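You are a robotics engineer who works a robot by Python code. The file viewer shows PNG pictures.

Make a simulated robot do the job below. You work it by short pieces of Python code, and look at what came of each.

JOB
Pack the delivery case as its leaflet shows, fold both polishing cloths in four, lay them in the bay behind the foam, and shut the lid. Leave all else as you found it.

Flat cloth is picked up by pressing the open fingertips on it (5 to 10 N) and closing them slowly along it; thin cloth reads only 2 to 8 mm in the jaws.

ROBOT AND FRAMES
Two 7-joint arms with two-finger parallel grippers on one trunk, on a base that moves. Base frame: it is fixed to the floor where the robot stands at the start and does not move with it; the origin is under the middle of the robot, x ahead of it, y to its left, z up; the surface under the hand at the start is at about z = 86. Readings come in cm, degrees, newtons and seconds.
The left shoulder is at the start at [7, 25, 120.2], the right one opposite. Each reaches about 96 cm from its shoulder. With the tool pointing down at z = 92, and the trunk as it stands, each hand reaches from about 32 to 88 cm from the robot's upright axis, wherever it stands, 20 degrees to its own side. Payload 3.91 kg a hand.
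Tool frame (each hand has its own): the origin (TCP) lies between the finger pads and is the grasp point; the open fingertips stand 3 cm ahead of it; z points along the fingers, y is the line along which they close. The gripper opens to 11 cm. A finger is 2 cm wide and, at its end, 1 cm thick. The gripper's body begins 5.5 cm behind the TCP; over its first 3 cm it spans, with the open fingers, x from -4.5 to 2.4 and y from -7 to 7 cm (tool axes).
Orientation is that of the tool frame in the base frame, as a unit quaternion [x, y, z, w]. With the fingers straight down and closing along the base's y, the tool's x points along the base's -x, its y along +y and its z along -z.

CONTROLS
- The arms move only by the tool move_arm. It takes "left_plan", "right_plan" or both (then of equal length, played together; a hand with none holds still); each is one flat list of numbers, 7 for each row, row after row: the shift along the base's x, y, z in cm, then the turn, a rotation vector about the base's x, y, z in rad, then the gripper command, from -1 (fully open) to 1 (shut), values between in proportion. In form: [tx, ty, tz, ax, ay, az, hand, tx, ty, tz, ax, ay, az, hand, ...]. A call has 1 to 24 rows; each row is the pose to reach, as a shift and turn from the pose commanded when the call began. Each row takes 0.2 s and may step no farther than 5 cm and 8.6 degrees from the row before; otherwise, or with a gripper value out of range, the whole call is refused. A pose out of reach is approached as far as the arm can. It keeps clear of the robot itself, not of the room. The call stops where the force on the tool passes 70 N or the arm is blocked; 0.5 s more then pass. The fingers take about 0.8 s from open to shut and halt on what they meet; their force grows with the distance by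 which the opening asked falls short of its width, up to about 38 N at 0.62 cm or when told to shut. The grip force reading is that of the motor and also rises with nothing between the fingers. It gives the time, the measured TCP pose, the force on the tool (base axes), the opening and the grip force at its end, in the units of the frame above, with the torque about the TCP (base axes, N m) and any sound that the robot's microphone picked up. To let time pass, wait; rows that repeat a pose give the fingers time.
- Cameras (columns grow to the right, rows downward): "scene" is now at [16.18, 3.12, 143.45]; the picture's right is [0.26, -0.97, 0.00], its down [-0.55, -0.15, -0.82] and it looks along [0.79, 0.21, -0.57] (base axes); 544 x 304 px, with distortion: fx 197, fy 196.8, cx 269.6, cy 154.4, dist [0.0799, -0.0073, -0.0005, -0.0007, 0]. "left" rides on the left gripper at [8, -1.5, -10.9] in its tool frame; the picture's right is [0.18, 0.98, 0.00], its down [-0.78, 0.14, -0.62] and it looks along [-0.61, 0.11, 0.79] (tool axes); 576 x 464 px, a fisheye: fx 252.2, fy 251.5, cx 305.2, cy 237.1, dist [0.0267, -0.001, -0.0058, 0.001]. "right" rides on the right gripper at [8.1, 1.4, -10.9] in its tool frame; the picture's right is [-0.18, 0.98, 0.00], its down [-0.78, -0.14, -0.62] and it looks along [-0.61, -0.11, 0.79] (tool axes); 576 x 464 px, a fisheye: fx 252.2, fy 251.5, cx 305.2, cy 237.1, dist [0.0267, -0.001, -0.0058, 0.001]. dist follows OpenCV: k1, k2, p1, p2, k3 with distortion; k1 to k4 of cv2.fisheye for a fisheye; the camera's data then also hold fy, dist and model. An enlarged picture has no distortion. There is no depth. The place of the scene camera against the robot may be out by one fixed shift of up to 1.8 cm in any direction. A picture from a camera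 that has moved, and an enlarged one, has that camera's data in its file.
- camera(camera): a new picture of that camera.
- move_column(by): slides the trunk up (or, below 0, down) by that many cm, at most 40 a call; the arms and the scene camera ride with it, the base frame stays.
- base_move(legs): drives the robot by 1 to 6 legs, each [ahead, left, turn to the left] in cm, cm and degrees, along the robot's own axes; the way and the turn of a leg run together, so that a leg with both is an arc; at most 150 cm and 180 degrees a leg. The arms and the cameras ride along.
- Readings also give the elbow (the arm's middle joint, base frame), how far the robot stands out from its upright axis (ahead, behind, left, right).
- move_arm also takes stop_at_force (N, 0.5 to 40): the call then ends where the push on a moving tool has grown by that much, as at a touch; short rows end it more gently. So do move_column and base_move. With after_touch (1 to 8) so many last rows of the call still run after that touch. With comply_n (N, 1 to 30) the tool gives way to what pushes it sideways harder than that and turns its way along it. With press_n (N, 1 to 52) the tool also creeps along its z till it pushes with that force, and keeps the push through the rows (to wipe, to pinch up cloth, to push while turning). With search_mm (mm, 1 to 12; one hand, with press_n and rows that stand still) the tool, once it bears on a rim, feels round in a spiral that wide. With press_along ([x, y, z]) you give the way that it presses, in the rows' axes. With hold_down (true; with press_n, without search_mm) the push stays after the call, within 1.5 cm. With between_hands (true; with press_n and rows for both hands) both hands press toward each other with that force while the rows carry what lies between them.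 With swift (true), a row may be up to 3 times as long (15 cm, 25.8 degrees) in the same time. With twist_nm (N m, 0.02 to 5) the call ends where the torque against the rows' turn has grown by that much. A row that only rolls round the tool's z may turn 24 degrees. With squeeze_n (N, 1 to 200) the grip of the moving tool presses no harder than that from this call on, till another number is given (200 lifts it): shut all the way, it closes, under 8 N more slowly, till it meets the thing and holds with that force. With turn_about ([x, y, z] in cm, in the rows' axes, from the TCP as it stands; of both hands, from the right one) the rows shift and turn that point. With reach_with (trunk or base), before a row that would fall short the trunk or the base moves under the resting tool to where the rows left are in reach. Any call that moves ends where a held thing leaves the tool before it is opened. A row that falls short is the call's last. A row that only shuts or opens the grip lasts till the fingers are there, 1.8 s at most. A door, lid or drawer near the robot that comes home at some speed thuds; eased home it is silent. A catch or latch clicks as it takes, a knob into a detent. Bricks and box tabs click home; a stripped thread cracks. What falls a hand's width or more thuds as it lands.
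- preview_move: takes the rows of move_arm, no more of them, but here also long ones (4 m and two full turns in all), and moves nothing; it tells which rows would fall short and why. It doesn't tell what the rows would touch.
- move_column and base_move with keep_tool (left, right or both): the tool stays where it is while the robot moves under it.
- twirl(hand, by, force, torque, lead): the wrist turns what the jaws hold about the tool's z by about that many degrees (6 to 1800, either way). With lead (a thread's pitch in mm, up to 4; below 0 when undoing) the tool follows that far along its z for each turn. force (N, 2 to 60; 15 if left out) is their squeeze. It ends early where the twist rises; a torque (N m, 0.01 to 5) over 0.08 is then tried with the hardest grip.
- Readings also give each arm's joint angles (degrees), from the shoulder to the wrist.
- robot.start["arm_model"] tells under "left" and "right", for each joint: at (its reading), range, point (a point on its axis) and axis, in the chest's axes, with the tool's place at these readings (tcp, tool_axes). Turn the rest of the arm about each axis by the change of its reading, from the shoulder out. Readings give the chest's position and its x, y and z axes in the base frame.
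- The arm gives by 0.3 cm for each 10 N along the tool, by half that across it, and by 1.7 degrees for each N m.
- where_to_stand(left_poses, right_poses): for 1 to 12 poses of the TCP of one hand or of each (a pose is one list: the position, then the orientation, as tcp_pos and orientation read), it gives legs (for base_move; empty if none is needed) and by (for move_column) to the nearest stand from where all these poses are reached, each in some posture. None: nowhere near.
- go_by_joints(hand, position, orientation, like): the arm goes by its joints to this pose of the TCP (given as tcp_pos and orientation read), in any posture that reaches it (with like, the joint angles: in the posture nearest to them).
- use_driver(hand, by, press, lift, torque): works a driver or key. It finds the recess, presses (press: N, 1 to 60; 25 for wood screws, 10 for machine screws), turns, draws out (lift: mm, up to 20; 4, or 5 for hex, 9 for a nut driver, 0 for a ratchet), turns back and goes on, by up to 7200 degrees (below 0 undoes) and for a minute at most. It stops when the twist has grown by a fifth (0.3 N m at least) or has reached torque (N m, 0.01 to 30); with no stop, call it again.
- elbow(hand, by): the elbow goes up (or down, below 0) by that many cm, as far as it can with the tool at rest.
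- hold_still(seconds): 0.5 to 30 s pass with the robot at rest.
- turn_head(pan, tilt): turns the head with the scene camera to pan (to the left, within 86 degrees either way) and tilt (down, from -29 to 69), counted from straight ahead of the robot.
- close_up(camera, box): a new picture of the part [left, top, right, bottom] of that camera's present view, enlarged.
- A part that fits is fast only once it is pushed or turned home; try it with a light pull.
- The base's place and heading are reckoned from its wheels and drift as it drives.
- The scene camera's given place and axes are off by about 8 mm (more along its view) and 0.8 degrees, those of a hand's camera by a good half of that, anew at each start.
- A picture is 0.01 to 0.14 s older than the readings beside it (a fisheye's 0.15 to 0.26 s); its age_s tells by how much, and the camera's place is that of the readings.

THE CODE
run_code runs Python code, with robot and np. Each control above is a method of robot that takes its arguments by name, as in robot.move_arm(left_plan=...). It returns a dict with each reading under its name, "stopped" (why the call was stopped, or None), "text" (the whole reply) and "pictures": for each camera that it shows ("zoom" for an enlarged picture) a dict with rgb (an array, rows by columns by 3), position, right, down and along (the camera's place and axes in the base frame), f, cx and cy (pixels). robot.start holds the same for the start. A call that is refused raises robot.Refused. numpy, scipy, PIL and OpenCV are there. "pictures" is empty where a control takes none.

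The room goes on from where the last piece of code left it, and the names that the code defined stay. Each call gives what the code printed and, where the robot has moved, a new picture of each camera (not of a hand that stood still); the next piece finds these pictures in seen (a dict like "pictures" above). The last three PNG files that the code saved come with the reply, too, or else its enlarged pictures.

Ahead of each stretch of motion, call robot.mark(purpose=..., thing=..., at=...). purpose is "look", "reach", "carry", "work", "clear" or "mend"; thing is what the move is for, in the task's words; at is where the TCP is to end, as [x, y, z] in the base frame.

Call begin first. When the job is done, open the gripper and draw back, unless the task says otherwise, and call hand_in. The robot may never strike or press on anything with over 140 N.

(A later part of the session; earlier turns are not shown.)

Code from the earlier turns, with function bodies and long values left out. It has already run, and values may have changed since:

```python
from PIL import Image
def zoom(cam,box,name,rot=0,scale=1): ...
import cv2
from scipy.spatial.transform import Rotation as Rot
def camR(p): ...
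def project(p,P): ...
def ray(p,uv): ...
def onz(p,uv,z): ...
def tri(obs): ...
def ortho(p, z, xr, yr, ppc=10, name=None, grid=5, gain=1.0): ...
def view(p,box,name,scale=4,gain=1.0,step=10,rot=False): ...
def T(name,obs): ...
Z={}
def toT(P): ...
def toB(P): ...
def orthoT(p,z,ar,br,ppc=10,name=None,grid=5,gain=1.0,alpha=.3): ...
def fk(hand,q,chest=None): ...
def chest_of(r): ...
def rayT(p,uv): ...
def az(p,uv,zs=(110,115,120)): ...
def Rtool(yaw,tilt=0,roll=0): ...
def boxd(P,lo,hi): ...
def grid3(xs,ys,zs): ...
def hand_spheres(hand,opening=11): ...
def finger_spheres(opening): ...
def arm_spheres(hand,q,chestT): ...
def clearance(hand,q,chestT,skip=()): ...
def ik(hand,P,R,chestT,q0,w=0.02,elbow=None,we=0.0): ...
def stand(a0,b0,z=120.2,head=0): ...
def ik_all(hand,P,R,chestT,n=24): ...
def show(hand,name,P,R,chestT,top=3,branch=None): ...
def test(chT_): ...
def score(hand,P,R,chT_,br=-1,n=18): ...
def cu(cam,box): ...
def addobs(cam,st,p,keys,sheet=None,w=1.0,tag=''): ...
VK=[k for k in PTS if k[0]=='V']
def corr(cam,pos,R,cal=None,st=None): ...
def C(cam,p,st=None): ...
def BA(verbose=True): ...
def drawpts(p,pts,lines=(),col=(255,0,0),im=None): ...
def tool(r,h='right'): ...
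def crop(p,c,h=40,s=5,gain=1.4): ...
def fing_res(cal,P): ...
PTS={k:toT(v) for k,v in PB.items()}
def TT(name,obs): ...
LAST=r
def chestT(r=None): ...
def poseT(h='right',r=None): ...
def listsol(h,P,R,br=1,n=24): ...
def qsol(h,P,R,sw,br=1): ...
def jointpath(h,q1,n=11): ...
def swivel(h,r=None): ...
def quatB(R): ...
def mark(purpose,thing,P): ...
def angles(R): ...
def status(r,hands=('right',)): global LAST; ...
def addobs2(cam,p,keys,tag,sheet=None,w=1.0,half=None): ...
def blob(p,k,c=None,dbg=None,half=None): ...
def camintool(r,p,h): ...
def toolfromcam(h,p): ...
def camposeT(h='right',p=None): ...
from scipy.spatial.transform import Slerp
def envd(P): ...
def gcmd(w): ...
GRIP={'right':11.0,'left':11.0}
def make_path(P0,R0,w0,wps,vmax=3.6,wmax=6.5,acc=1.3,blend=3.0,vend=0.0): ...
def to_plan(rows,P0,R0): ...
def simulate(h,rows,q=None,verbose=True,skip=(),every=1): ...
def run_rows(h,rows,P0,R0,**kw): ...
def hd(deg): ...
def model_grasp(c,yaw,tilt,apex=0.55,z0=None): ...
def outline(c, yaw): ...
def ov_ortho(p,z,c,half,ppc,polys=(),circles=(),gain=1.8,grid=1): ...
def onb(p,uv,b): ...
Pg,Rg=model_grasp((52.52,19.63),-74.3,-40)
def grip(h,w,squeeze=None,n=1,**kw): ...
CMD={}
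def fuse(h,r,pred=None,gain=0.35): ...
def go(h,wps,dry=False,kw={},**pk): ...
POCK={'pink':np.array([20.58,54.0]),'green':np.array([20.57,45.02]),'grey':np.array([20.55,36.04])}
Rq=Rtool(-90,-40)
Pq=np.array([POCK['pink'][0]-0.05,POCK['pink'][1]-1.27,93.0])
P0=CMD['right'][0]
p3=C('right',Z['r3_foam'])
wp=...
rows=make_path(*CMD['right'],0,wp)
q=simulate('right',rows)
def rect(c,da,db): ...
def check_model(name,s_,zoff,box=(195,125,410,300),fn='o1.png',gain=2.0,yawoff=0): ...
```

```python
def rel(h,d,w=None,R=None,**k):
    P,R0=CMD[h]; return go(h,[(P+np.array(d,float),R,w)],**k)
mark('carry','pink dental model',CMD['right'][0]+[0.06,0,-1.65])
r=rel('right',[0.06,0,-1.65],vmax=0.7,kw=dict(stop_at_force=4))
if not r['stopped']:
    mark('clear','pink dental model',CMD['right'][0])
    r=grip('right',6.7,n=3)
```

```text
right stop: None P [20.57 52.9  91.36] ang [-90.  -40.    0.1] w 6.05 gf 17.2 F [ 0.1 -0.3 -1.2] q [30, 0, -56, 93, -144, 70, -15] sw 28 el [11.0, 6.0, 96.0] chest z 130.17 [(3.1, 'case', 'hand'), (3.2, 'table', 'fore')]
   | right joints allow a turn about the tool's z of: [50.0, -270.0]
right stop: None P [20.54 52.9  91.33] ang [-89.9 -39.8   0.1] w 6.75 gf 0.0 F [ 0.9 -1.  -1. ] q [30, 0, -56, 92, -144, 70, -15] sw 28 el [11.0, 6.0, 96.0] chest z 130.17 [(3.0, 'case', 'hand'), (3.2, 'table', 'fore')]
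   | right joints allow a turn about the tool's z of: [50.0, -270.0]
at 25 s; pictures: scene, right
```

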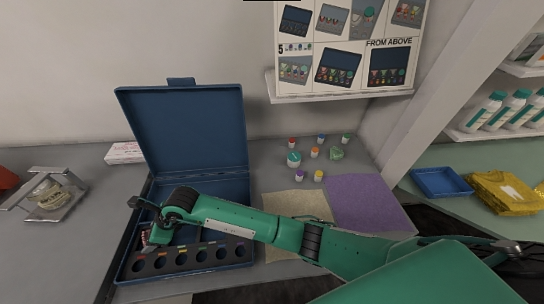

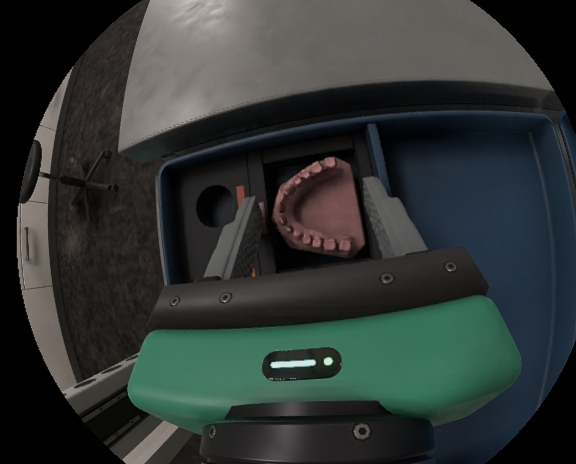

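```python
p=cu('right',[195,125,410,300]); pc=C('right',p)
Image.fromarray(np.hstack([ov_ortho(pc,88.35,POCK['pink'],5.5,50,[(outline(POCK['pink'],180),(0,255,255))],gain=2.2),np.clip(cv2.resize(p['rgb'],(550,550))*2.2,0,255).astype(np.uint8)])).save('o1.png')
pf=seen['right']; Pt,Rt=toolfromcam('right',pf); pfc=C('right',pf)
for uv in [(148,326),(166,284),(489,290),(486,254),(474,244),(128,395),(521,365),(140,340),(483,299)]:
    o=Rt.T@(pfc['position']-Pt); d=Rt.T@ray(pfc,uv)
    print(uv,[np.round(o+d*(x-o[0])/d[0],1).tolist() for x in (2.4,1.8,1.2)])
print('final'); listsol('right',(20.55,37.4,91.3),Rtool(90,-45),br=0)
print('final 35'); listsol('right',(20.55,37.4,91.3),Rtool(90,-35),br=0)
print('pick'); listsol('right',(54.8,30.2,89.4),Rtool(-84,-45),br=0,n=12)
```

```text
(148, 326) [[2.4, -5.2, -7.5], [1.8, -5.9, -7.1], [1.2, -6.6, -6.7]]
(166, 284) [[2.4, -5.2, -5.5], [1.8, -5.9, -4.9], [1.2, -6.6, -4.3]]
(489, 290) [[2.4, 5.3, -7.5], [1.8, 5.7, -7.1], [1.2, 6.2, -6.8]]
(486, 254) [[2.4, 5.9, -6.2], [1.8, 6.5, -5.7], [1.2, 7.0, -5.1]]
(474, 244) [[2.4, 5.8, -5.6], [1.8, 6.3, -5.0], [1.2, 6.8, -4.5]]
(128, 395) [[2.4, -4.9, -9.9], [1.8, -5.6, -9.8], [1.2, -6.3, -9.7]]
(521, 365) [[2.4, 5.1, -9.9], [1.8, 5.6, -9.7], [1.2, 6.0, -9.6]]
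(140, 340) [[2.4, -5.3, -8.0], [1.8, -6.0, -7.7], [1.2, -6.7, -7.3]]
(483, 299) [[2.4, 5.0, -7.8], [1.8, 5.4, -7.4], [1.2, 5.8, -7.0]]
final
105.0 [79, -11, -117, 72, 95, -107, 10] m 8 el [25.0, 18.0, 122.0] [(2.4, 'case', 'hand'), (6.6, 'table', 'hand'), (12.1, 'ltable', 'hand')]
105.0 [79, -11, -117, 72, -85, 107, -170] m 2 el [25.0, 18.0, 122.0] [(2.4, 'case', 'hand'), (6.6, 'table', 'hand'), (12.1, 'ltable', 'hand')]
120.0 [86, -16, -128, 72, 107, -98, 9] m 7 el [24.0, 21.0, 127.0] [(2.4, 'case', 'hand'), (6.6, 'table', 'hand'), (12.1, 'ltable', 'hand')]
120.0 [86, -16, -128, 72, -73, 98, -171] m 1 el [24.0, 21.0, 127.0] [(2.4, 'case', 'hand'), (6.6, 'table', 'hand'), (12.1, 'ltable', 'hand')]
135.0 [93, -22, -138, 72, 118, -90, 5] m 1 el [22.0, 24.0, 131.0] [(2.4, 'case', 'hand'), (6.6, 'table', 'hand'), (12.1, 'ltable', 'hand')]
final 35
90.0 [73, -4, -105, 79, 82, -108, 12] m 7 el [26.0, 13.0, 118.0] [(3.5, 'case', 'hand'), (7.7, 'table', 'hand'), (11.6, 'shelf', 'fore')]
90.0 [73, -4, -105, 79, -98, 108, -168] m 4 el [26.0, 13.0, 118.0] [(3.5, 'case', 'hand'), (7.7, 'table', 'hand'), (11.6, 'shelf', 'fore')]
105.0 [81, -7, -116, 79, 94, -98, 12] m 16 el [27.0, 16.0, 123.0] [(3.6, 'case', 'hand'), (7.8, 'table', 'hand'), (11.1, 'shelf', 'fore')]
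105.0 [81, -7, -116, 79, -86, 98, -168] m 4 el [27.0, 16.0, 123.0] [(3.6, 'case', 'hand'), (7.8, 'table', 'hand'), (11.1, 'shelf', 'fore')]
120.0 [89, -12, -127, 79, 105, -88, 11] m 11 el [26.0, 19.0, 129.0] [(3.6, 'case', 'hand'), (7.8, 'table', 'hand'), (12.3, 'shelf', 'fore')]
120.0 [89, -12, -127, 79, -75, 88, -169] m 3 el [26.0, 19.0, 129.0] [(3.6, 'case', 'hand'), (7.8, 'table', 'hand'), (12.3, 'shelf', 'fore')]
135.0 [96, -18, -137, 79, 116, -79, 7] m 5 el [24.0, 22.0, 133.0] [(3.6, 'case', 'hand'), (7.8, 'table', 'hand'), (15.1, 'lid', 'hand')]
pick
-30.0 [50, -10, 28, 43, 17, -90, 87] m 13 el [19.0, 13.0, 106.0] [(1.2, 'lid', 'hand'), (2.1, 'wall', 'hand'), (4.6, 'table', 'hand')]
-30.0 [50, -10, 28, 43, -163, 90, -93] m 1 el [19.0, 13.0, 106.0] [(1.2, 'lid', 'hand'), (2.1, 'wall', 'hand'), (4.5, 'table', 'hand')]
0.0 [47, 0, 0, 43, 45, -84, 96] m 23 el [20.0, 7.0, 105.0] [(1.2, 'lid', 'hand'), (2.1, 'wall', 'hand'), (4.5, 'table', 'hand')]
0.0 [47, 0, 0, 43, -135, 84, -84] m 23 el [20.0, 7.0, 105.0] [(1.2, 'lid', 'hand'), (2.1, 'wall', 'hand'), (4.5, 'table', 'hand')]
30.0 [50, 10, -29, 43, 71, -74, 102] m 33 el [23.0, 2.0, 106.0] [(1.2, 'lid', 'hand'), (2.0, 'wall', 'hand'), (4.6, 'table', 'hand')]
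30.0 [50, 10, -29, 43, -109, 74, -78] m 33 el [23.0, 2.0, 106.0] [(1.2, 'lid', 'hand'), (2.1, 'wall', 'hand'), (4.5, 'table', 'hand')]
60.0 [58, 18, -59, 43, 99, -63, 103] m 41 el [25.0, -2.0, 110.0] [(1.3, 'lid', 'hand'), (2.0, 'wall', 'hand'), (4.6, 'table', 'hand')]
60.0 [58, 18, -59, 43, -81, 63, -77] m 41 el [25.0, -2.0, 110.0] [(1.3, 'lid', 'hand'), (2.0, 'wall', 'hand'), (4.6, 'table', 'hand')]
90.0 [68, 20, -90, 43, 130, -53, 98] m 34 el [28.0, -3.0, 116.0] [(1.3, 'lid', 'hand'), (2.0, 'wall', 'hand'), (2.6, 'shelf', 'fore')]
90.0 [68, 20, -90, 43, -50, 53, -82] m 41 el [28.0, -3.0, 116.0] [(1.3, 'lid', 'hand'), (2.0, 'wall', 'hand'), (2.6, 'shelf', 'fore')]
120.0 [79, 17, -122, 43, -14, 47, -94] m 25 el [30.0, -1.0, 122.0] [(-0.6, 'shelf', 'fore'), (1.3, 'lid', 'hand'), (2.0, 'wall', 'hand')]
at 25 s; pictures: o1.png
```

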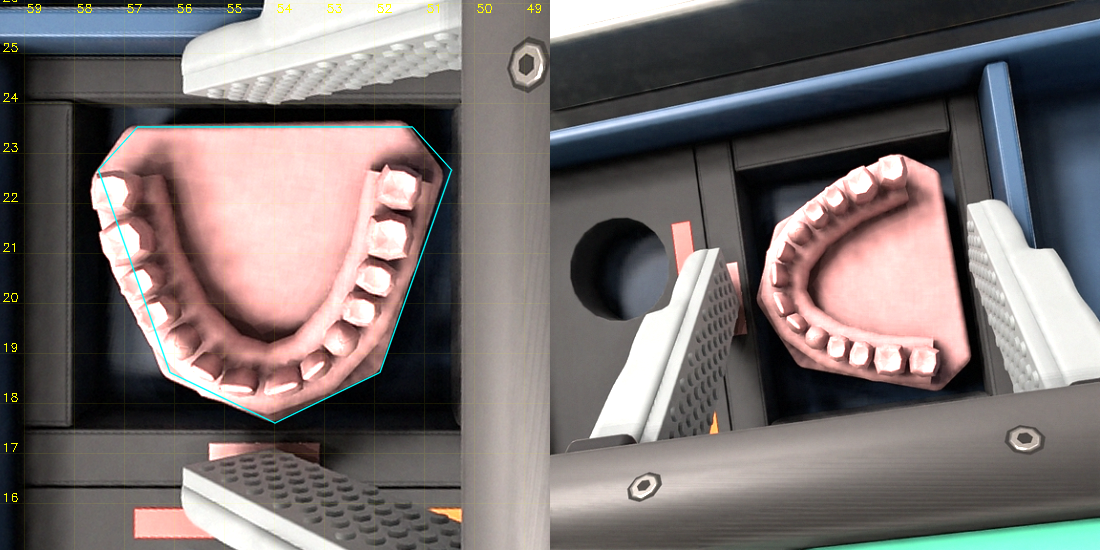

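```python
def hand_spheres(hand,opening=11):
    sy=1.4 if hand=='right' else -1.5
    S=[]
    for p in grid3([-3.5,-1,1.4],np.linspace(-4.8,4.8,7),[-6.5,-8.5,-10.5]): S.append([*p,1.0])
    for p in grid3([4,6,8,9],[sy-1.2,sy+1.2],[-11.5,-13]): S.append([*p,1.6])
    S+= [[0,0,-12.5,3.8],[0,0,-15.5,3.8],[0,0,-19,5.2]]
    return np.array(S)
def arm_spheres(hand,q,chestT):
    tcp,Rt,pts,axs=fk(hand,q,chestT)
    H=hand_spheres(hand); C_=[H[:,:3]@Rt.T+tcp]; r_=[H[:,3]]; lab=['hand']*len(H)
    sh,el,wr=pts[1],pts[3],pts[5]
    for t in np.linspace(0,1,10): C_.append([el+(wr-el)*t]); r_.append([6.5-1.7*t]); lab.append('fore')
    for t in np.linspace(0.2,1,6): C_.append([sh+(el-sh)*t]); r_.append([6.5]); lab.append('upper')
    return np.vstack(C_),np.concatenate(r_),lab
for tl in (-38,):
    print('final',tl); listsol('right',(20.55,37.3,91.3),Rtool(90,tl),br=1,n=72)
    Pg,Rg=model_grasp((54.8,31.65),-85,tl); print('pick',Pg); listsol('right',Pg,Rg,br=1,n=18)
    print(robot.where_to_stand(right_poses=[toB(np.array((20.55,37.3,91.3))).tolist()+quatB(Rtool(90,tl))]))
print(chestT()[0])
for db,dz in [(0,10),(0,-10),(8,0),(14,0)]:
    ch=chestT(); ch=(ch[0]+[0,db,dz],ch[1])
    s_=[(m,sw,np.round(qq).tolist()) for sw,qq,m in ik_all('right',(20.55,37.3,91.3),Rtool(90,-38),ch,72) if qq[5]>0]
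    print(db,dz,max(s_) if s_ else None)
```

```text
final -38
85.0 [69, -4, -102, 77, -102, 114, -169] m 1 el [25.0, 13.0, 116.0] [(3.2, 'case', 'hand'), (7.4, 'table', 'hand'), (13.1, 'shelf', 'fore')]
90.0 [72, -5, -105, 77, -98, 110, -168] m 4 el [26.0, 14.0, 118.0] [(3.2, 'case', 'hand'), (7.4, 'table', 'hand'), (12.5, 'shelf', 'fore')]
95.0 [75, -6, -109, 77, -94, 107, -168] m 4 el [26.0, 15.0, 119.0] [(3.2, 'case', 'hand'), (7.4, 'table', 'hand'), (12.2, 'shelf', 'fore')]
100.0 [78, -7, -113, 77, -90, 104, -168] m 4 el [26.0, 15.0, 121.0] [(3.2, 'case', 'hand'), (7.4, 'table', 'hand'), (12.0, 'shelf', 'fore')]
105.0 [81, -8, -116, 77, -86, 101, -168] m 4 el [26.0, 16.0, 123.0] [(3.2, 'case', 'hand'), (7.4, 'table', 'hand'), (12.0, 'shelf', 'fore')]
110.0 [83, -10, -120, 77, -82, 97, -168] m 4 el [26.0, 17.0, 125.0] [(3.2, 'case', 'hand'), (7.4, 'table', 'hand'), (12.3, 'shelf', 'fore')]
115.0 [86, -11, -124, 77, -78, 94, -169] m 3 el [26.0, 18.0, 126.0] [(3.2, 'case', 'hand'), (7.4, 'table', 'hand'), (12.7, 'shelf', 'fore')]
120.0 [89, -13, -127, 77, -75, 91, -170] m 2 el [25.0, 19.0, 128.0] [(3.3, 'case', 'hand'), (7.5, 'table', 'hand'), (13.3, 'shelf', 'fore')]
125.0 [91, -15, -130, 77, -71, 88, -171] m 1 el [25.0, 20.0, 130.0] [(3.3, 'case', 'hand'), (7.5, 'table', 'hand'), (14.2, 'shelf', 'fore')]
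130.0 [93, -17, -134, 77, -67, 85, -172] m 0 el [24.0, 21.0, 131.0] [(3.3, 'case', 'hand'), (7.5, 'table', 'hand'), (14.8, 'ltable', 'hand')]
pick [54.90317253 30.47073254 89.52969374]
-10.0 [48, -5, 8, 44, -152, 87, -83] m 12 el [20.0, 10.0, 105.0] [(1.5, 'lid', 'fore'), (3.5, 'wall', 'hand'), (5.5, 'table', 'hand')]
10.0 [48, 2, -11, 44, -134, 82, -76] m 25 el [21.0, 6.0, 105.0] [(2.0, 'lid', 'hand'), (3.5, 'wall', 'hand'), (5.5, 'table', 'hand')]
30.0 [51, 9, -30, 44, -116, 76, -72] m 32 el [23.0, 2.0, 107.0] [(2.0, 'lid', 'hand'), (3.5, 'wall', 'hand'), (5.5, 'table', 'hand')]
50.0 [56, 15, -49, 44, -98, 68, -69] m 38 el [25.0, -1.0, 109.0] [(2.0, 'lid', 'hand'), (3.4, 'wall', 'hand'), (5.6, 'table', 'hand')]
70.0 [62, 18, -70, 44, -80, 60, -70] m 41 el [27.0, -2.0, 113.0] [(2.0, 'lid', 'hand'), (3.4, 'wall', 'hand'), (4.5, 'shelf', 'fore')]
90.0 [70, 20, -91, 44, -60, 53, -73] m 42 el [28.0, -3.0, 117.0] [(2.0, 'lid', 'hand'), (2.1, 'shelf', 'fore'), (3.4, 'wall', 'hand')]
110.0 [77, 18, -112, 44, -37, 47, -79] m 35 el [30.0, -2.0, 121.0] [(-0.2, 'shelf', 'fore'), (2.0, 'lid', 'hand'), (3.4, 'wall', 'hand')]
130.0 [84, 14, -132, 44, -12, 44, -89] m 15 el [30.0, 1.0, 125.0] [(-1.9, 'shelf', 'fore'), (2.0, 'lid', 'hand'), (3.4, 'wall', 'hand')]
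{'stopped': None, 'text': 'legs: []\nby: -10.0', 'legs': [], 'by': -10.0, 'pictures': {}}
[-22.18058178  22.04735566 130.17      ]
0 10 None
0 -10 (np.float64(6.48961350691809), np.float64(105.0), [89.0, -5.0, -110.0, 85.0, -80.0, 107.0, -166.0])
8 0 (np.float64(8.178136599051015), np.float64(105.0), [82.0, 3.0, -117.0, 92.0, -89.0, 99.0, -164.0])
14 0 (np.float64(9.924441369982674), np.float64(110.0), [85.0, 9.0, -122.0, 101.0, -89.0, 95.0, -162.0])
at 25 s; pictures: scene
```

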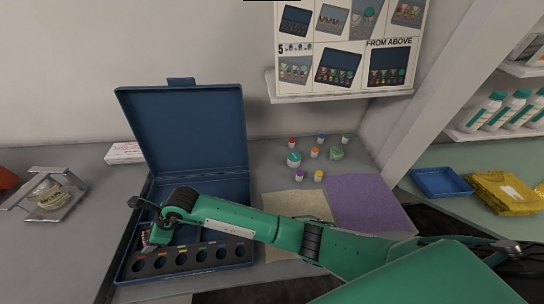

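```python
THINGS={k:PTS[k].copy() for k in VK}
def extra_clear(h,rows,held=None):
    worst={}
    for i,(P,R,w) in enumerate(rows):
        S_=np.vstack([finger_spheres(w if w>0 else (held or 3)),hand_spheres(h)]); Cc=S_[:,:3]@R.T+P; nf=len(finger_spheres(3))
        ds=envd(Cc[:nf]); ds={('f:'+k):v-S_[:nf,3] for k,v in ds.items()}
        for k,c in THINGS.items():
            rr,top=(2.75,90.8) if k=='Vjar' else (3.6,89.4) if k[0]=='M' else (1.45,90.15)
            d=np.stack([np.hypot(Cc[:,0]-c[0],Cc[:,1]-c[1])-rr,Cc[:,2]-top],1)
            ds[k]=np.linalg.norm(np.maximum(d,0),axis=1)+np.minimum(d.max(1),0)-S_[:,3]
        for k,d in ds.items():
            if k not in worst or d.min()<worst[k][0]: worst[k]=(round(float(d.min()),1),k,i)
    print('  fingers/things',sorted(worst.values())[:5])
THINGS['Mgreen']=np.array([50.5,-14.8,0])
P0,R0=CMD['right']
Pg,Rg=model_grasp((54.7,31.65),-85,-38)
wp=[(P0+[0,-0.5,5],None,6.7),((23.5,34,100.5),None,7.5),((34,15,97.5),Rg,9),((47,15,93.3),Rg,9),((54.8,17,92),Rg,9),((54.8,23.5,91.5),Rg,9)]
rows=go('right',wp,dry=True); extra_clear('right',rows)
```

```text
sim 24 rows; end q [49, 19, -35, 54, -107, 77, -70] limit margin 20 [(3.3, 'shelf', 'hand', 15), (3.6, 'lid', 'hand', 23), (3.6, 'wall', 'hand', 21), (3.8, 'case', 'hand', 0)]
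every row is in reach
  fingers/things [(-0.7, 'f:case', 0), (2.7, 'f:table', 23), (2.9, 'f:lid', 23), (3.8, 'f:wall', 23), (4.2, 'Vjar', 18)]
at 25 s; pictures: scene
```

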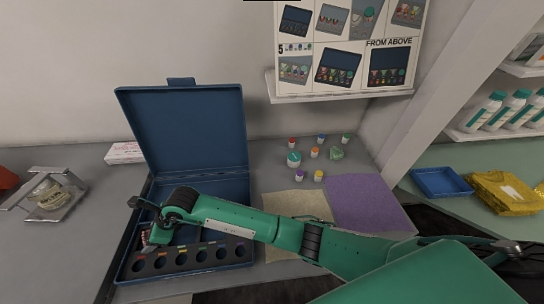

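```python
mark('reach','grey dental model',Pg)
r=go('right',wp)
Z['r7_grey']=cu('right',[255,95,385,225]); gr=C('right',Z['r7_grey'])
print(camposeT()[0],CMD['right'][0])
Image.fromarray(np.hstack([ov_ortho(gr,z,(54,31.5),5,55,[(outline((53.85,31.65),4),(0,255,255))],gain=2.5) for z in (87.45,86)])).save('o1.png')
```

```text
right stop: None P [54.77 23.45 91.48] ang [-85.1 -37.7   0. ] w 9.0 gf 0.0 F [-0.2  0.7  0.4] q [49, 20, -36, 55, -107, 77, -68] sw 41 el [22.0, -6.0, 107.0] chest z 130.22 [(3.3, 'lid', 'hand'), (3.9, 'wall', 'hand')]
   | right joints allow a turn about the tool's z of: [250.0, -100.0]
[54.79568269 23.57866565 91.32869568] [54.79392237 23.50453972 91.46652174]
at 30 s; pictures: scene, right, o1.png
```

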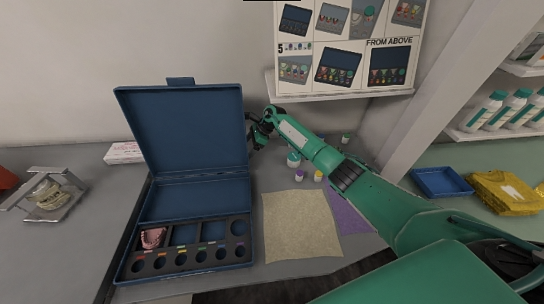

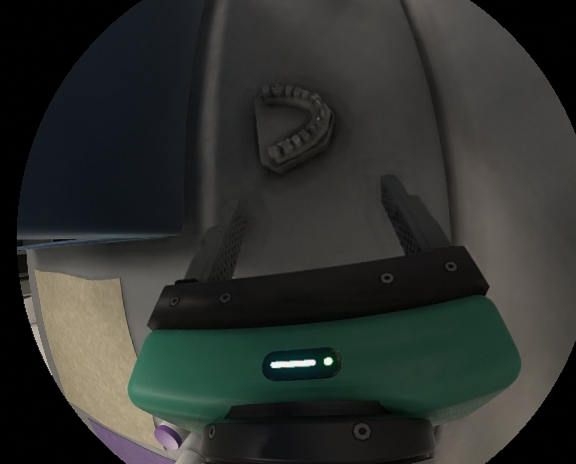

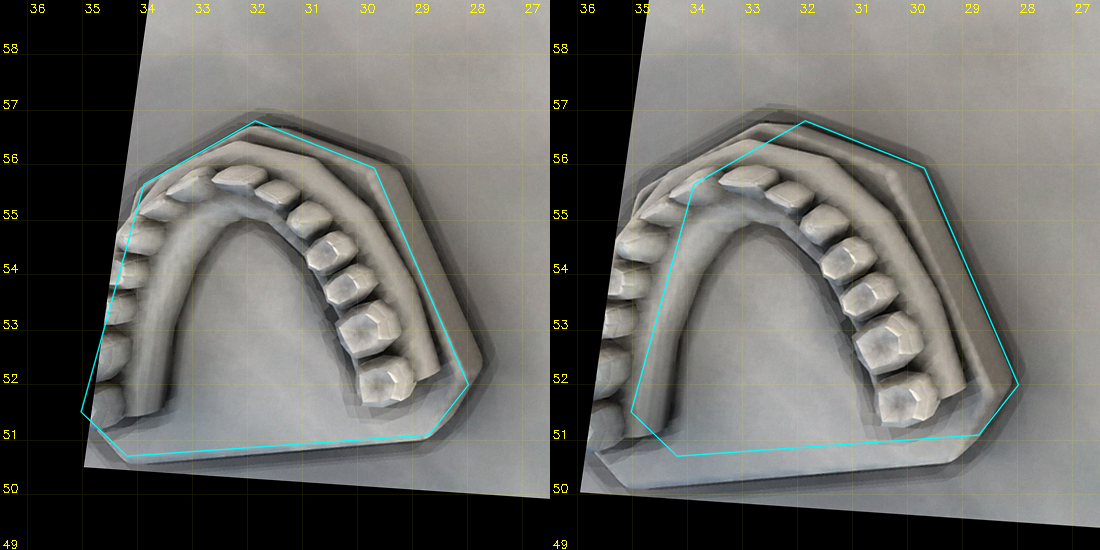

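```python
Pg,Rg=model_grasp((54.45,31.63),-85,-38,apex=0.6)
mark('reach','grey dental model',Pg)
r=go('right',[(Pg+[0,-2.5,0.5],Rg,8.8),(Pg,Rg,8.8)],vmax=1.5,kw=dict(stop_at_force=5))
if not r['stopped']:
    r=grip('right',0,squeeze=20)
    Z['r8_grey']=cu('right',[240,135,400,285]); gr=C('right',Z['r8_grey'])
    P,R=camposeT('right',Z['r8_grey']); print(P,angles(R))
    Image.fromarray(np.hstack([ov_ortho(gr,87.45,(54.4,31.5),5,55,[(outline(P[:2]-hd(angles(R)[0])[:2]*1.19,angles(R)[0]+90),(0,255,255))],gain=2.5),np.clip(cv2.resize(gr['rgb'],(550,550))*2.2,0,255).astype(np.uint8)])).save('o1.png')
```

```text
right stop: None P [54.61 30.38 89.52] ang [-85.1 -37.8  -0. ] w 8.93 gf 0.0 F [ 0.4 -0.4  0. ] q [52, 13, -39, 48, -109, 73, -68] sw 40 el [23.0, -0.0, 107.0] chest z 130.22 [(1.3, 'lid', 'hand'), (4.1, 'wall', 'hand')]
   | right joints allow a turn about the tool's z of: [250.0, -100.0]
right stop: None P [54.64 30.39 89.55] ang [-85.  -37.8   0.1] w 6.04 gf 17.6 F [-0.5  0.6  0.1] q [52, 13, -39, 48, -109, 73, -68] sw 40 el [23.0, -0.0, 107.0] chest z 130.22 [(1.2, 'lid', 'hand'), (4.2, 'wall', 'hand')]
   | right joints allow a turn about the tool's z of: [250.0, -100.0]
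[54.49991891 30.4986946  89.57969715] [-85.1 -37.8  -0.1]
at 35 s; pictures: scene, right, o1.png
```

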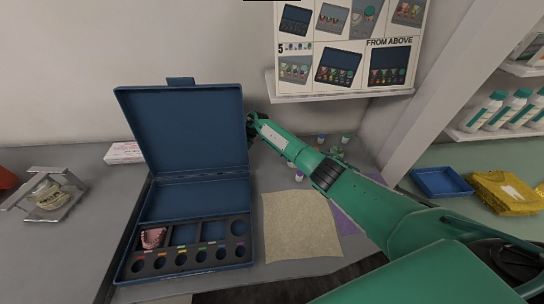

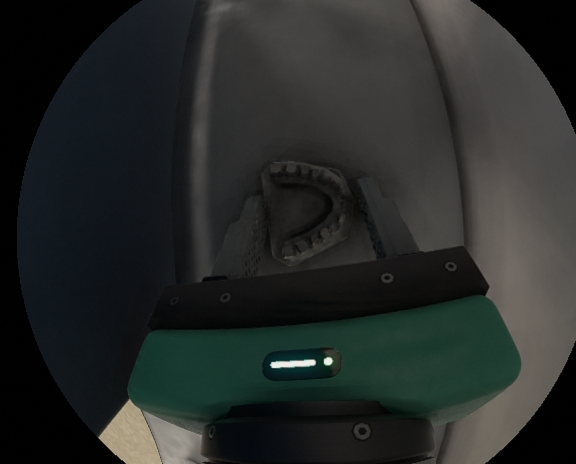

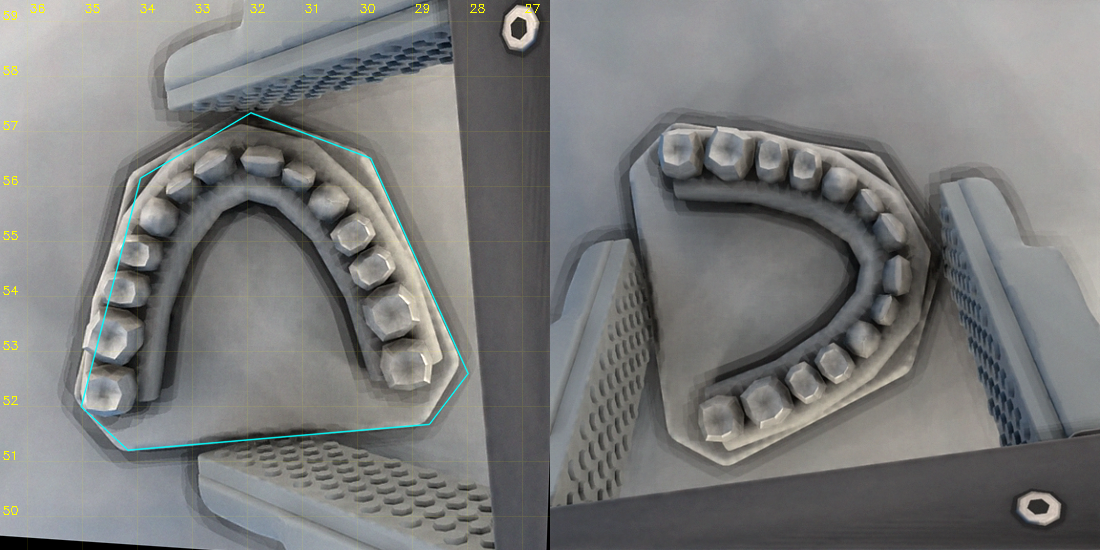

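```python
P0,R0=CMD['right']
Pout=np.array([29,17,100.]); Rout=Rtool(-75,-38)
wp=[(P0+[0.5,-2,1.3],None,0),((54.8,15.5,92.8),None,0),((46,15,94),None,0),((36,15.5,97),None,0),(Pout,Rout,0)]
rows=make_path(P0,R0,0,wp); qo=simulate('right',rows); extra_clear('right',rows,6)
Rq=Rtool(90,-37.8); Pq=np.array([POCK['grey'][0],POCK['grey'][1]+1.31,95.5])
qe=qsol('right',Pq,Rq,108); print(np.round(qe))
for t in np.linspace(0,1,11):
    q=qo+(qe-qo)*t; tcp,Rt,pts,_=fk('right',q,chestT()); print(round(t,2),np.round(tcp,1),angles(Rt),'el',np.round(pts[3]),clearance('right',q,chestT())[:2])
wp2=wp+[((24,24,102),Rtool(0,-38),0),((21,34,99),Rtool(80,-38),0),(Pq,Rq,0)]
rows=go('right',wp2,dry=True)
```

```text
sim 15 rows; end q [25, 43, -31, 115, -100, 83, -45] limit margin 29 [(1.7, 'lid', 'hand', 0), (3.1, 'shelf', 'hand', 8), (3.4, 'wall', 'hand', 1), (6.0, 'table', 'hand', 0)]
  fingers/things [(1.3, 'f:table', 0), (3.9, 'f:lid', 0), (4.4, 'Vjar', 5), (5.0, 'f:wall', 1), (6.4, 'Vred', 5)]
[  87.   -8. -117.   81.  -80.  100. -167.]
0.0 [ 29.  17. 100.] [-75. -38.   0.] el [ 11. -23. 104.] [(7.9, 'shelf', 'hand'), (11.4, 'table', 'fore')]
0.1 [27.  22.2 99.2] [-58.4 -38.9   3.9] el [ 14. -19. 103.] [(7.8, 'shelf', 'hand'), (10.7, 'lid', 'hand')]
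0.2 [24.7 26.9 98.8] [-41.2 -38.3   8.4] el [ 17. -15. 104.] [(8.5, 'shelf', 'hand'), (10.6, 'case', 'hand')]
0.3 [22.2 31.  98.4] [-23.4 -36.1  12.4] el [ 20. -11. 105.] [(9.3, 'case', 'hand'), (11.5, 'lid', 'hand')]
0.4 [19.7 34.2 98. ] [ -5.  -32.5  15. ] el [ 23.  -7. 107.] [(9.0, 'case', 'hand'), (13.1, 'lid', 'hand')]
0.5 [17.5 36.6 97.4] [ 13.6 -28.6  15.5] el [ 25.  -2. 109.] [(8.8, 'case', 'hand'), (13.0, 'table', 'hand')]
0.6 [16.  38.  96.6] [ 31.5 -25.7  13.8] el [ 26.   2. 112.] [(8.5, 'case', 'hand'), (12.7, 'table', 'hand')]
0.7 [15.5 38.6 95.8] [ 48.4 -24.7  10.4] el [ 27.   6. 116.] [(8.1, 'case', 'hand'), (11.0, 'shelf', 'fore')]
0.8 [16.  38.6 95.1] [ 63.8 -26.4   6.3] el [ 28.  10. 119.] [(7.6, 'case', 'hand'), (10.4, 'shelf', 'fore')]
0.9 [17.8 38.1 95. ] [ 77.7 -30.9   2.6] el [ 28.  13. 123.] [(7.3, 'case', 'hand'), (10.6, 'shelf', 'fore')]
1.0 [20.7 37.4 95.7] [ 90.  -37.7  -0.1] el [ 27.  16. 127.] [(7.5, 'case', 'hand'), (11.5, 'shelf', 'fore')]
sim 41 rows; end q [76, -4, -104, 81, -93, 112, -166] limit margin 1 [(1.7, 'lid', 'hand', 0), (3.1, 'shelf', 'hand', 8), (3.4, 'wall', 'hand', 1), (6.0, 'table', 'hand', 0)]
every row is in reach
at 35 s; pictures: scene
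```

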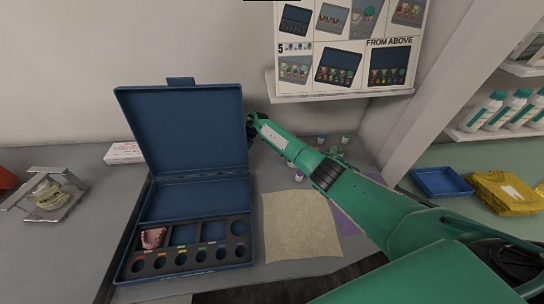

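```python
mark('carry','grey dental model',Pq+[0,0,-4])
Pq=np.array([POCK['grey'][0]+0.05,POCK['grey'][1]+1.31,93.3])
r=go('right',wp)
if not r['stopped']:
    r=go('right',[((23,25,101),Rtool(0,-38),0),((20.8,35,98),Rtool(80,-38),0),(Pq+[0,0,2.5],Rq,0),(Pq,Rq,0)],wmax=8.0,vmax=4.0,acc=1.8)
```

```text
right stop: None P [28.89 16.91 99.96] ang [-74.9 -37.9   0. ] w 6.04 gf 17.8 F [ 0.1 -0.4 -1.1] q [24, 43, -30, 116, -100, 83, -45] sw 52 el [11.0, -23.0, 104.0] chest z 130.26 [(8.3, 'shelf', 'hand'), (11.3, 'table', 'fore')]
   | right joints allow a turn about the tool's z of: [230.0, -120.0]
right stop: None P [20.61 37.4  93.38] ang [ 89.7 -37.8   0.3] w 6.04 gf 17.0 F [ 0.4 -0.3 -0.8] q [83, -7, -116, 80, -84, 101, -167] sw 106 el [26.0, 16.0, 125.0] chest z 130.31 [(5.5, 'case', 'hand'), (9.7, 'table', 'hand')]
   | right joints allow a turn about the tool's z of: [350.0, 0.0]
at 44 s; pictures: scene, right
```

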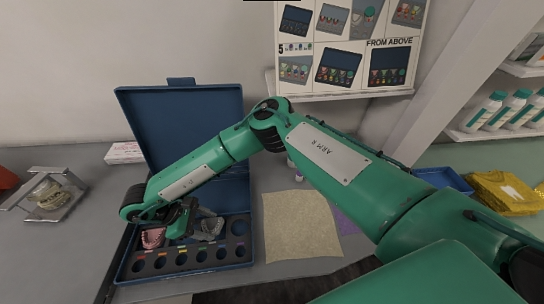

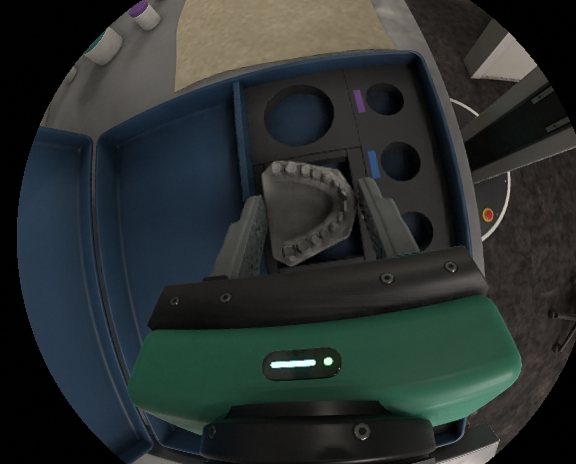

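```python
p9,_,_=check_model('grey',1.31,3.56,box=(230,125,410,300),yawoff=180,gain=1.6)
Z['r9_lab']=cu('right',[330,70,420,200]); addobs2('right',Z['r9_lab'],['Lpurple','Lblue'],'r9f')
print(CMD['right'][0],angles(CMD['right'][1]))
```

```text
cam TCP [20.71 37.4  93.27] [ 89.6 -37.7   0.3] model centre [20.7  36.09] bottom z 89.71 pocket [20.55 36.04]
r9f [('Lpurple', 1.25, [0.25, 0.09]), ('Lblue', 1.27, [0.26, 0.04])]
[20.62203518 37.36610817 93.30878425] [ 89.9 -37.8   0.1]
at 44 s; pictures: o1.png
```

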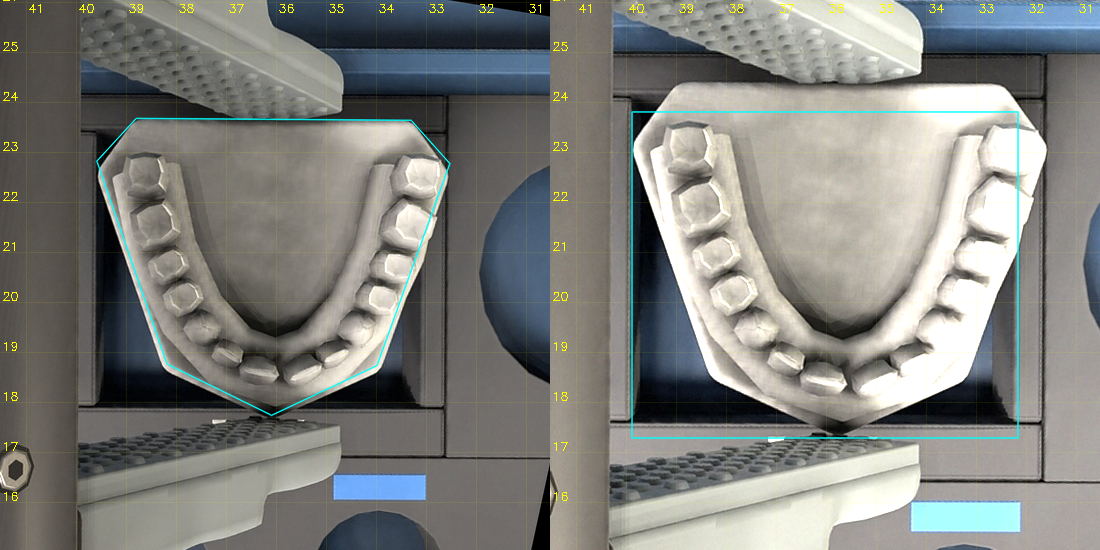

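```python
mark('carry','grey dental model',CMD['right'][0]+[0.1,0,-1.85])
r=rel('right',[0.11,-0.02,-1.85],vmax=0.7,kw=dict(stop_at_force=4))
if not r['stopped']:
    mark('clear','grey dental model',CMD['right'][0])
    r=grip('right',6.7,n=3)
    p=cu('right',[225,125,410,300]); pc=C('right',p)
    Image.fromarray(np.hstack([ov_ortho(pc,88.35,POCK['grey'],5.5,50,[(outline(POCK['grey'],180),(0,255,255))],gain=1.8),np.clip(cv2.resize(p['rgb'],(550,550))*1.8,0,255).astype(np.uint8)])).save('o1.png')
```

```text
right stop: None P [20.8  37.25 91.5 ] ang [ 89.5 -37.8   0.5] w 6.04 gf 17.1 F [-0.3  0.1 -1.1] q [81, -8, -117, 78, -85, 100, -168] sw 106 el [26.0, 16.0, 123.0] chest z 130.31 [(3.5, 'case', 'hand'), (7.7, 'table', 'hand')]
   | right joints allow a turn about the tool's z of: [350.0, 0.0]
right stop: None P [20.63 37.26 91.41] ang [ 89.9 -38.    0.1] w 6.71 gf 0.0 F [-1.7 -0.   1.1] q [81, -8, -117, 78, -85, 100, -168] sw 106 el [26.0, 16.0, 123.0] chest z 130.24 [(3.5, 'case', 'hand'), (7.7, 'table', 'hand')]
   | right joints allow a turn about the tool's z of: [350.0, 0.0]
at 46 s; pictures: scene, right, o1.png
```

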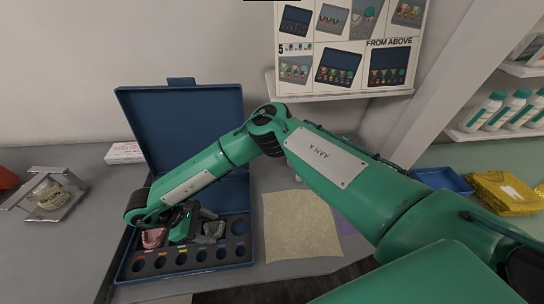

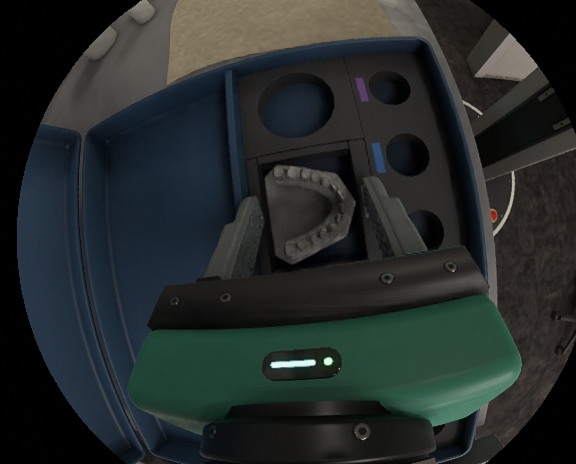

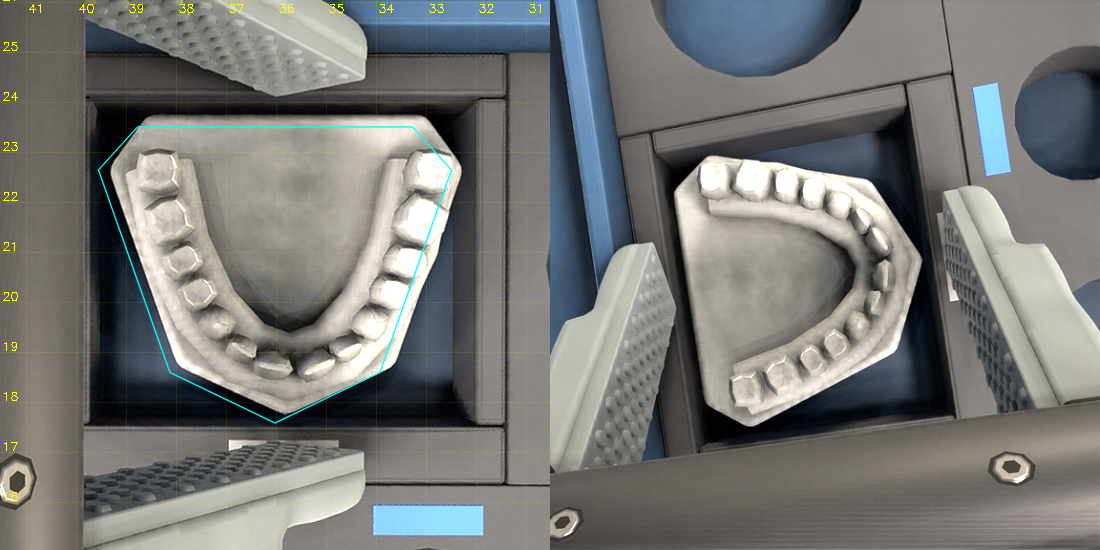

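```python
gc=(50.55,-14.65); gy=-111.5
Image.fromarray(np.hstack([ov_ortho(p_,87.45,gc,5,38,[(outline(gc,gy),(0,255,255))],gain=1.4) for p_ in (C('right',Z['r_green'],0),C('right',Z['r2_green']),C('scene',Z['s2_green']))])).save('o1.png')
P0,R0=CMD['right']; Rg=Rtool(gy+90,0); Pg=np.array([gc[0],gc[1],89.6])
listsol('right',Pg+[0,0,3],Rg,n=24)
wp=[(P0+[-0.1,0,4.5],None,6.7),((21,28,100),Rtool(55,-30),7.5),((27,-2,100),Rtool(-10,-8),8.4),((35,-12,95),Rg,8.4)]
rows=go('right',wp,dry=True,wmax=8,vmax=4); extra_clear('right',rows)
```

```text
-30.0 [44, 2, 46, 73, 150, 106, 170] m 2 el [19.0, 4.0, 103.0] [(1.5, 'shelf', 'hand'), (8.4, 'wall', 'hand'), (9.0, 'side', 'hand')]
30.0 [31, 33, -1, 73, -150, 106, -153] m 9 el [15.0, -17.0, 103.0] [(1.4, 'shelf', 'hand'), (8.4, 'wall', 'hand'), (8.9, 'side', 'hand')]
45.0 [33, 42, -14, 73, -136, 101, -145] m 14 el [15.0, -22.0, 106.0] [(1.4, 'shelf', 'hand'), (7.2, 'side', 'fore'), (8.4, 'wall', 'hand')]
60.0 [37, 50, -30, 73, -124, 94, -139] m 21 el [15.0, -25.0, 110.0] [(1.4, 'shelf', 'hand'), (5.6, 'side', 'fore'), (8.4, 'wall', 'hand')]
75.0 [46, 57, -49, 73, -112, 85, -135] m 30 el [16.0, -28.0, 115.0] [(0.9, 'shelf', 'fore'), (4.3, 'side', 'fore'), (8.4, 'wall', 'hand')]
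90.0 [61, 61, -74, 73, -100, 77, -132] m 38 el [17.0, -29.0, 120.0] [(-0.4, 'shelf', 'fore'), (3.4, 'side', 'fore'), (8.4, 'wall', 'hand')]
105.0 [79, 61, -102, 73, -89, 67, -132] m 40 el [19.0, -28.0, 126.0] [(-1.6, 'shelf', 'fore'), (3.1, 'side', 'fore'), (8.4, 'wall', 'hand')]
120.0 [94, 57, -127, 73, -76, 58, -133] m 20 el [21.0, -27.0, 131.0] [(-2.8, 'shelf', 'fore'), (3.6, 'side', 'fore'), (8.4, 'wall', 'hand')]
sim 21 rows; end q [91, 77, -116, 108, -98, 66, -111] limit margin 4 [(4.2, 'case', 'hand', 0), (5.4, 'shelf', 'hand', 20), (8.4, 'table', 'hand', 0), (8.5, 'side', 'upper', 11)]
every row is in reach
  fingers/things [(-0.6, 'f:case', 0), (3.0, 'Vyellow', 19), (3.6, 'f:table', 0), (8.5, 'Vpurple', 17), (11.3, 'Mgreen', 20)]
at 46 s; pictures: scene, o1.png
```

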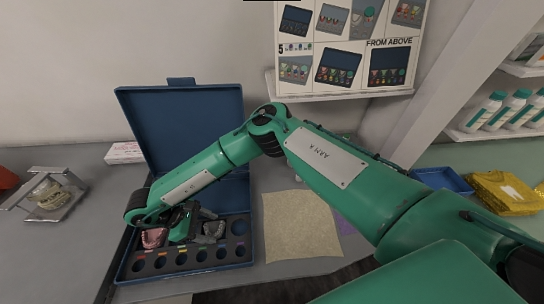

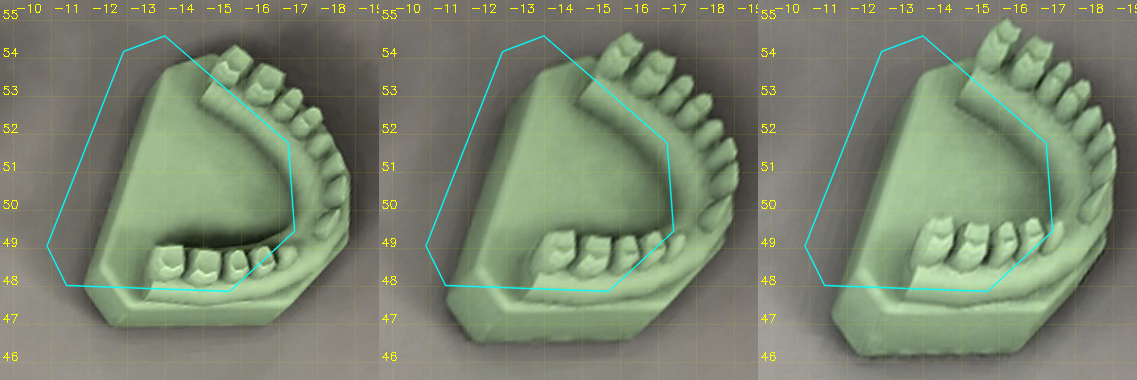

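```python
gc=(50.15,-16.0); gy=-109.5; THINGS['Mgreen']=np.array([*gc,0])
Rg=Rtool(gy+90,0); Pg=np.array([gc[0],gc[1],89.6]); Ppre=np.array([36,-14.5,95.])
rows=make_path(P0,R0,6.7,[(P0+[-0.1,0,5],None,6.7)]); ql=simulate('right',rows)
qe=qsol('right',Ppre,Rg,55); print(np.round(qe))
rr=[]
for t in np.linspace(0,1,13):
    q=ql+(qe-ql)*t; tcp,Rt,pts,_=fk('right',q,chestT()); rr.append((tcp,Rt,8.4)); print(round(t,2),np.round(tcp,1),angles(Rt),'el',np.round(pts[3]),clearance('right',q,chestT())[:2])
extra_clear('right',rr)
```

```text
sim 4 rows; end q [85, -7, -114, 81, -82, 103, -167] limit margin 4 [(4.1, 'case', 'hand', 0), (8.3, 'table', 'hand', 0), (11.2, 'shelf', 'fore', 3), (15.5, 'ltable', 'hand', 0)]
[   6.   51.   -1.  105. -127.  105. -133.]
0.0 [20.6 37.3 96.5] [ 89.8 -37.8   0.2] el [ 27.  16. 126.] [(8.2, 'case', 'hand'), (11.2, 'shelf', 'fore')]
0.08 [19.3 38.  96. ] [ 84.8 -31.    5.5] el [ 28.  12. 122.] [(8.1, 'case', 'hand'), (10.6, 'shelf', 'fore')]
0.17 [19.1 38.2 95.9] [ 78.8 -25.1  10.2] el [ 27.   9. 118.] [(8.2, 'case', 'hand'), (10.7, 'shelf', 'fore')]
0.25 [20.1 37.4 95.8] [ 71.6 -20.4  14.4] el [ 27.   5. 114.] [(8.1, 'case', 'hand'), (11.9, 'shelf', 'fore')]
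0.33 [22.  35.7 95.5] [ 63.  -17.1  17.9] el [ 25.   1. 110.] [(7.8, 'case', 'hand'), (12.0, 'table', 'hand')]
0.42 [24.5 32.8 94.9] [ 53.3 -15.1  20.3] el [ 23.  -3. 107.] [(7.1, 'case', 'hand'), (9.5, 'lid', 'hand')]
0.5 [27.3 28.7 94. ] [ 42.5 -14.2  21.3] el [ 21.  -7. 105.] [(6.1, 'case', 'hand'), (6.7, 'lid', 'hand')]
0.58 [30.1 23.3 92.8] [ 31.3 -13.8  20.8] el [ 18. -11. 103.] [(5.3, 'lid', 'hand'), (5.9, 'case', 'hand')]
0.67 [32.4 16.8 91.8] [ 20.  -13.3  18.7] el [ 15. -15. 102.] [(5.6, 'shelf', 'hand'), (7.4, 'lid', 'hand')]
0.75 [34.2  9.5 91.2] [  9.1 -12.1  15.2] el [ 12. -19. 102.] [(5.5, 'shelf', 'hand'), (8.4, 'table', 'hand')]
0.83 [35.4  1.5 91.4] [-1.1 -9.6 10.5] el [  9. -23. 102.] [(5.2, 'shelf', 'hand'), (9.2, 'table', 'hand')]
0.92 [36.  -6.6 92.6] [-10.6  -5.6   5.3] el [  6. -26. 104.] [(4.7, 'shelf', 'hand'), (11.1, 'table', 'fore')]
1.0 [ 36.  -14.5  95. ] [-19.5   0.1   0.2] el [  3. -30. 106.] [(4.5, 'shelf', 'hand'), (9.1, 'side', 'hand')]
  fingers/things [(-0.8, 'f:case', 6), (0.2, 'Vyellow', 11), (1.0, 'f:table', 9), (1.4, 'Vpurple', 9), (5.8, 'Vjar', 9)]
at 46 s; pictures: none, as the robot has not moved
```

```python
def jp_check(h,qa,qb,w=8.4,n=15,verbose=False):
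    rr=[]; worst={}
    for t in np.linspace(0,1,n):
        q=qa+(qb-qa)*t; tcp,Rt,pts,_=fk(h,q,chestT()); rr.append((tcp,Rt,w))
        if verbose: print(round(t,2),np.round(tcp,1),angles(Rt),'el',np.round(pts[3]))
        for c in clearance(h,q,chestT()):
            if c[1] not in worst or c[0]<worst[c[1]][0]: worst[c[1]]=(c[0],c[1],c[2],round(t,2))
    print('  min z',round(min(x[0][2] for x in rr),1),sorted(worst.values())[:3]); extra_clear(h,rr)
wp=[(P0+[-0.1,0,4],None,6.7),((20.5,33,101),Rtool(72,-35),8.4)]
rows=make_path(P0,R0,6.7,wp); ql=simulate('right',rows)
Ppre=np.array([33,-14,99.]); qe=qsol('right',Ppre,Rg,58); print(np.round(qe)); jp_check('right',ql,qe,verbose=True,n=9)
wp2=[((38,-15.3,94),Rg,8.4),((44,-16,93),Rg,8.4),(Pg+[0,0,3.2],Rg,8.4)]
rows=make_path(Ppre,Rg,8.4,wp2); simulate('right',rows,q=qe); extra_clear('right',rows)
```

```text
sim 7 rows; end q [89, 4, -109, 91, -74, 101, -151] limit margin 4 [(4.1, 'case', 'hand', 0), (8.3, 'table', 'hand', 0), (8.7, 'shelf', 'fore', 6), (15.5, 'ltable', 'hand', 0)]
[   3.   57.    2.  113. -120.  106. -127.]
0.0 [ 20.5  33.  101. ] [ 72. -35.   0.] el [ 30.   9. 129.]
0.12 [ 19.4  33.8 100.6] [ 66.  -27.5   9.1] el [ 30.   4. 122.]
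0.25 [ 20.6  32.8 100.4] [ 57.2 -21.7  16.2] el [ 28.  -1. 116.]
0.38 [23.4 29.6 99.6] [ 45.7 -18.2  20.9] el [ 25.  -7. 110.]
0.5 [26.8 24.  98.2] [ 32.  -16.5  22.5] el [ 21. -12. 107.]
0.62 [29.9 16.1 96.6] [ 17.5 -15.3  20.5] el [ 16. -18. 104.]
0.75 [32.   6.4 95.6] [  3.6 -12.9  15.4] el [ 11. -23. 104.]
0.88 [32.9 -4.  96.2] [-8.7 -7.9  8.1] el [  6. -28. 106.]
1.0 [ 33. -14.  99.] [-19.5   0.1   0.2] el [  2. -32. 109.]
  min z 95.6 [(4.0, 'shelf', 'hand', np.float64(0.62)), (8.4, 'lid', 'hand', np.float64(0.5)), (9.8, 'side', 'hand', np.float64(1.0))]
  fingers/things [(4.3, 'f:case', 4), (5.3, 'Vpurple', 6), (5.4, 'f:table', 6), (5.8, 'Vyellow', 7), (11.2, 'Vjar', 6)]
sim 9 rows; end q [33, 46, -17, 73, -132, 99, -146] limit margin 9 [(1.0, 'shelf', 'hand', 4), (5.7, 'side', 'fore', 7), (8.9, 'wall', 'hand', 8), (12.3, 'table', 'hand', 7)]
  fingers/things [(0.7, 'Mgreen', 6), (3.6, 'Vorange', 8), (3.8, 'f:table', 8), (5.3, 'Vyellow', 2), (5.6, 'Vblue', 8)]
at 46 s; pictures: none, as the robot has not moved
```

```python
def goj(h,P,R,q):
    r=robot.go_by_joints(hand=h,position=toB(np.array(P,float)).tolist(),orientation=quatB(R),like=[float(x) for x in q])
    status(r,(h,)); fuse(h,r,None if r['stopped'] else (np.array(P,float),R)); return r
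mark('clear','grey dental model',(20.5,33,101))
r=go('right',wp,vend=1.0)
mark('reach','green dental model',Pg)
Ppre=np.array([33,-12.5,99.]); qe=qsol('right',Ppre,Rg,56)
if not r['stopped']: r=goj('right',Ppre,Rg,qe)
wp2=[((38.5,-12.7,93.8),Rg,8.2),((44,-13.9,92.6),Rg,8.2),(Pg+[-0.9,0.3,2.6],Rg,8.2)]
rows=go('right',wp2,dry=True); extra_clear('right',rows)
```

```text
right stop: None P [ 20.46  32.86 101.08] ang [ 72.2 -35.1  -0.1] w 8.41 gf 0.2 F [ 0.4  1.  -0.5] q [89, 4, -109, 92, -75, 102, -150] sw 103 el [30.0, 9.0, 129.0] chest z 130.24 [(8.6, 'shelf', 'upper'), (13.3, 'case', 'hand')]
   | right joints allow a turn about the tool's z of: [340.0, -20.0]
right stop: None P [ 33.01 -12.55  99.12] ang [-19.7  -0.2  -0.1] w 8.41 gf 0.0 F [-0.   0.1  0.5] q [5, 57, -1, 114, -120, 107, -125] sw 60 el [3.0, -32.0, 109.0] chest z 130.16 [(6.7, 'shelf', 'hand'), (11.1, 'side', 'hand')]
sim 9 rows; end q [31, 46, -18, 75, -131, 98, -145] limit margin 8 [(1.4, 'shelf', 'hand', 4), (5.8, 'side', 'fore', 8), (9.8, 'wall', 'hand', 8), (11.7, 'table', 'hand', 7)]
every row is in reach
  fingers/things [(0.5, 'Mgreen', 8), (3.2, 'f:table', 8), (3.4, 'Vorange', 7), (3.4, 'Vyellow', 2), (6.5, 'Vblue', 8)]
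at 52 s; pictures: scene, right
```

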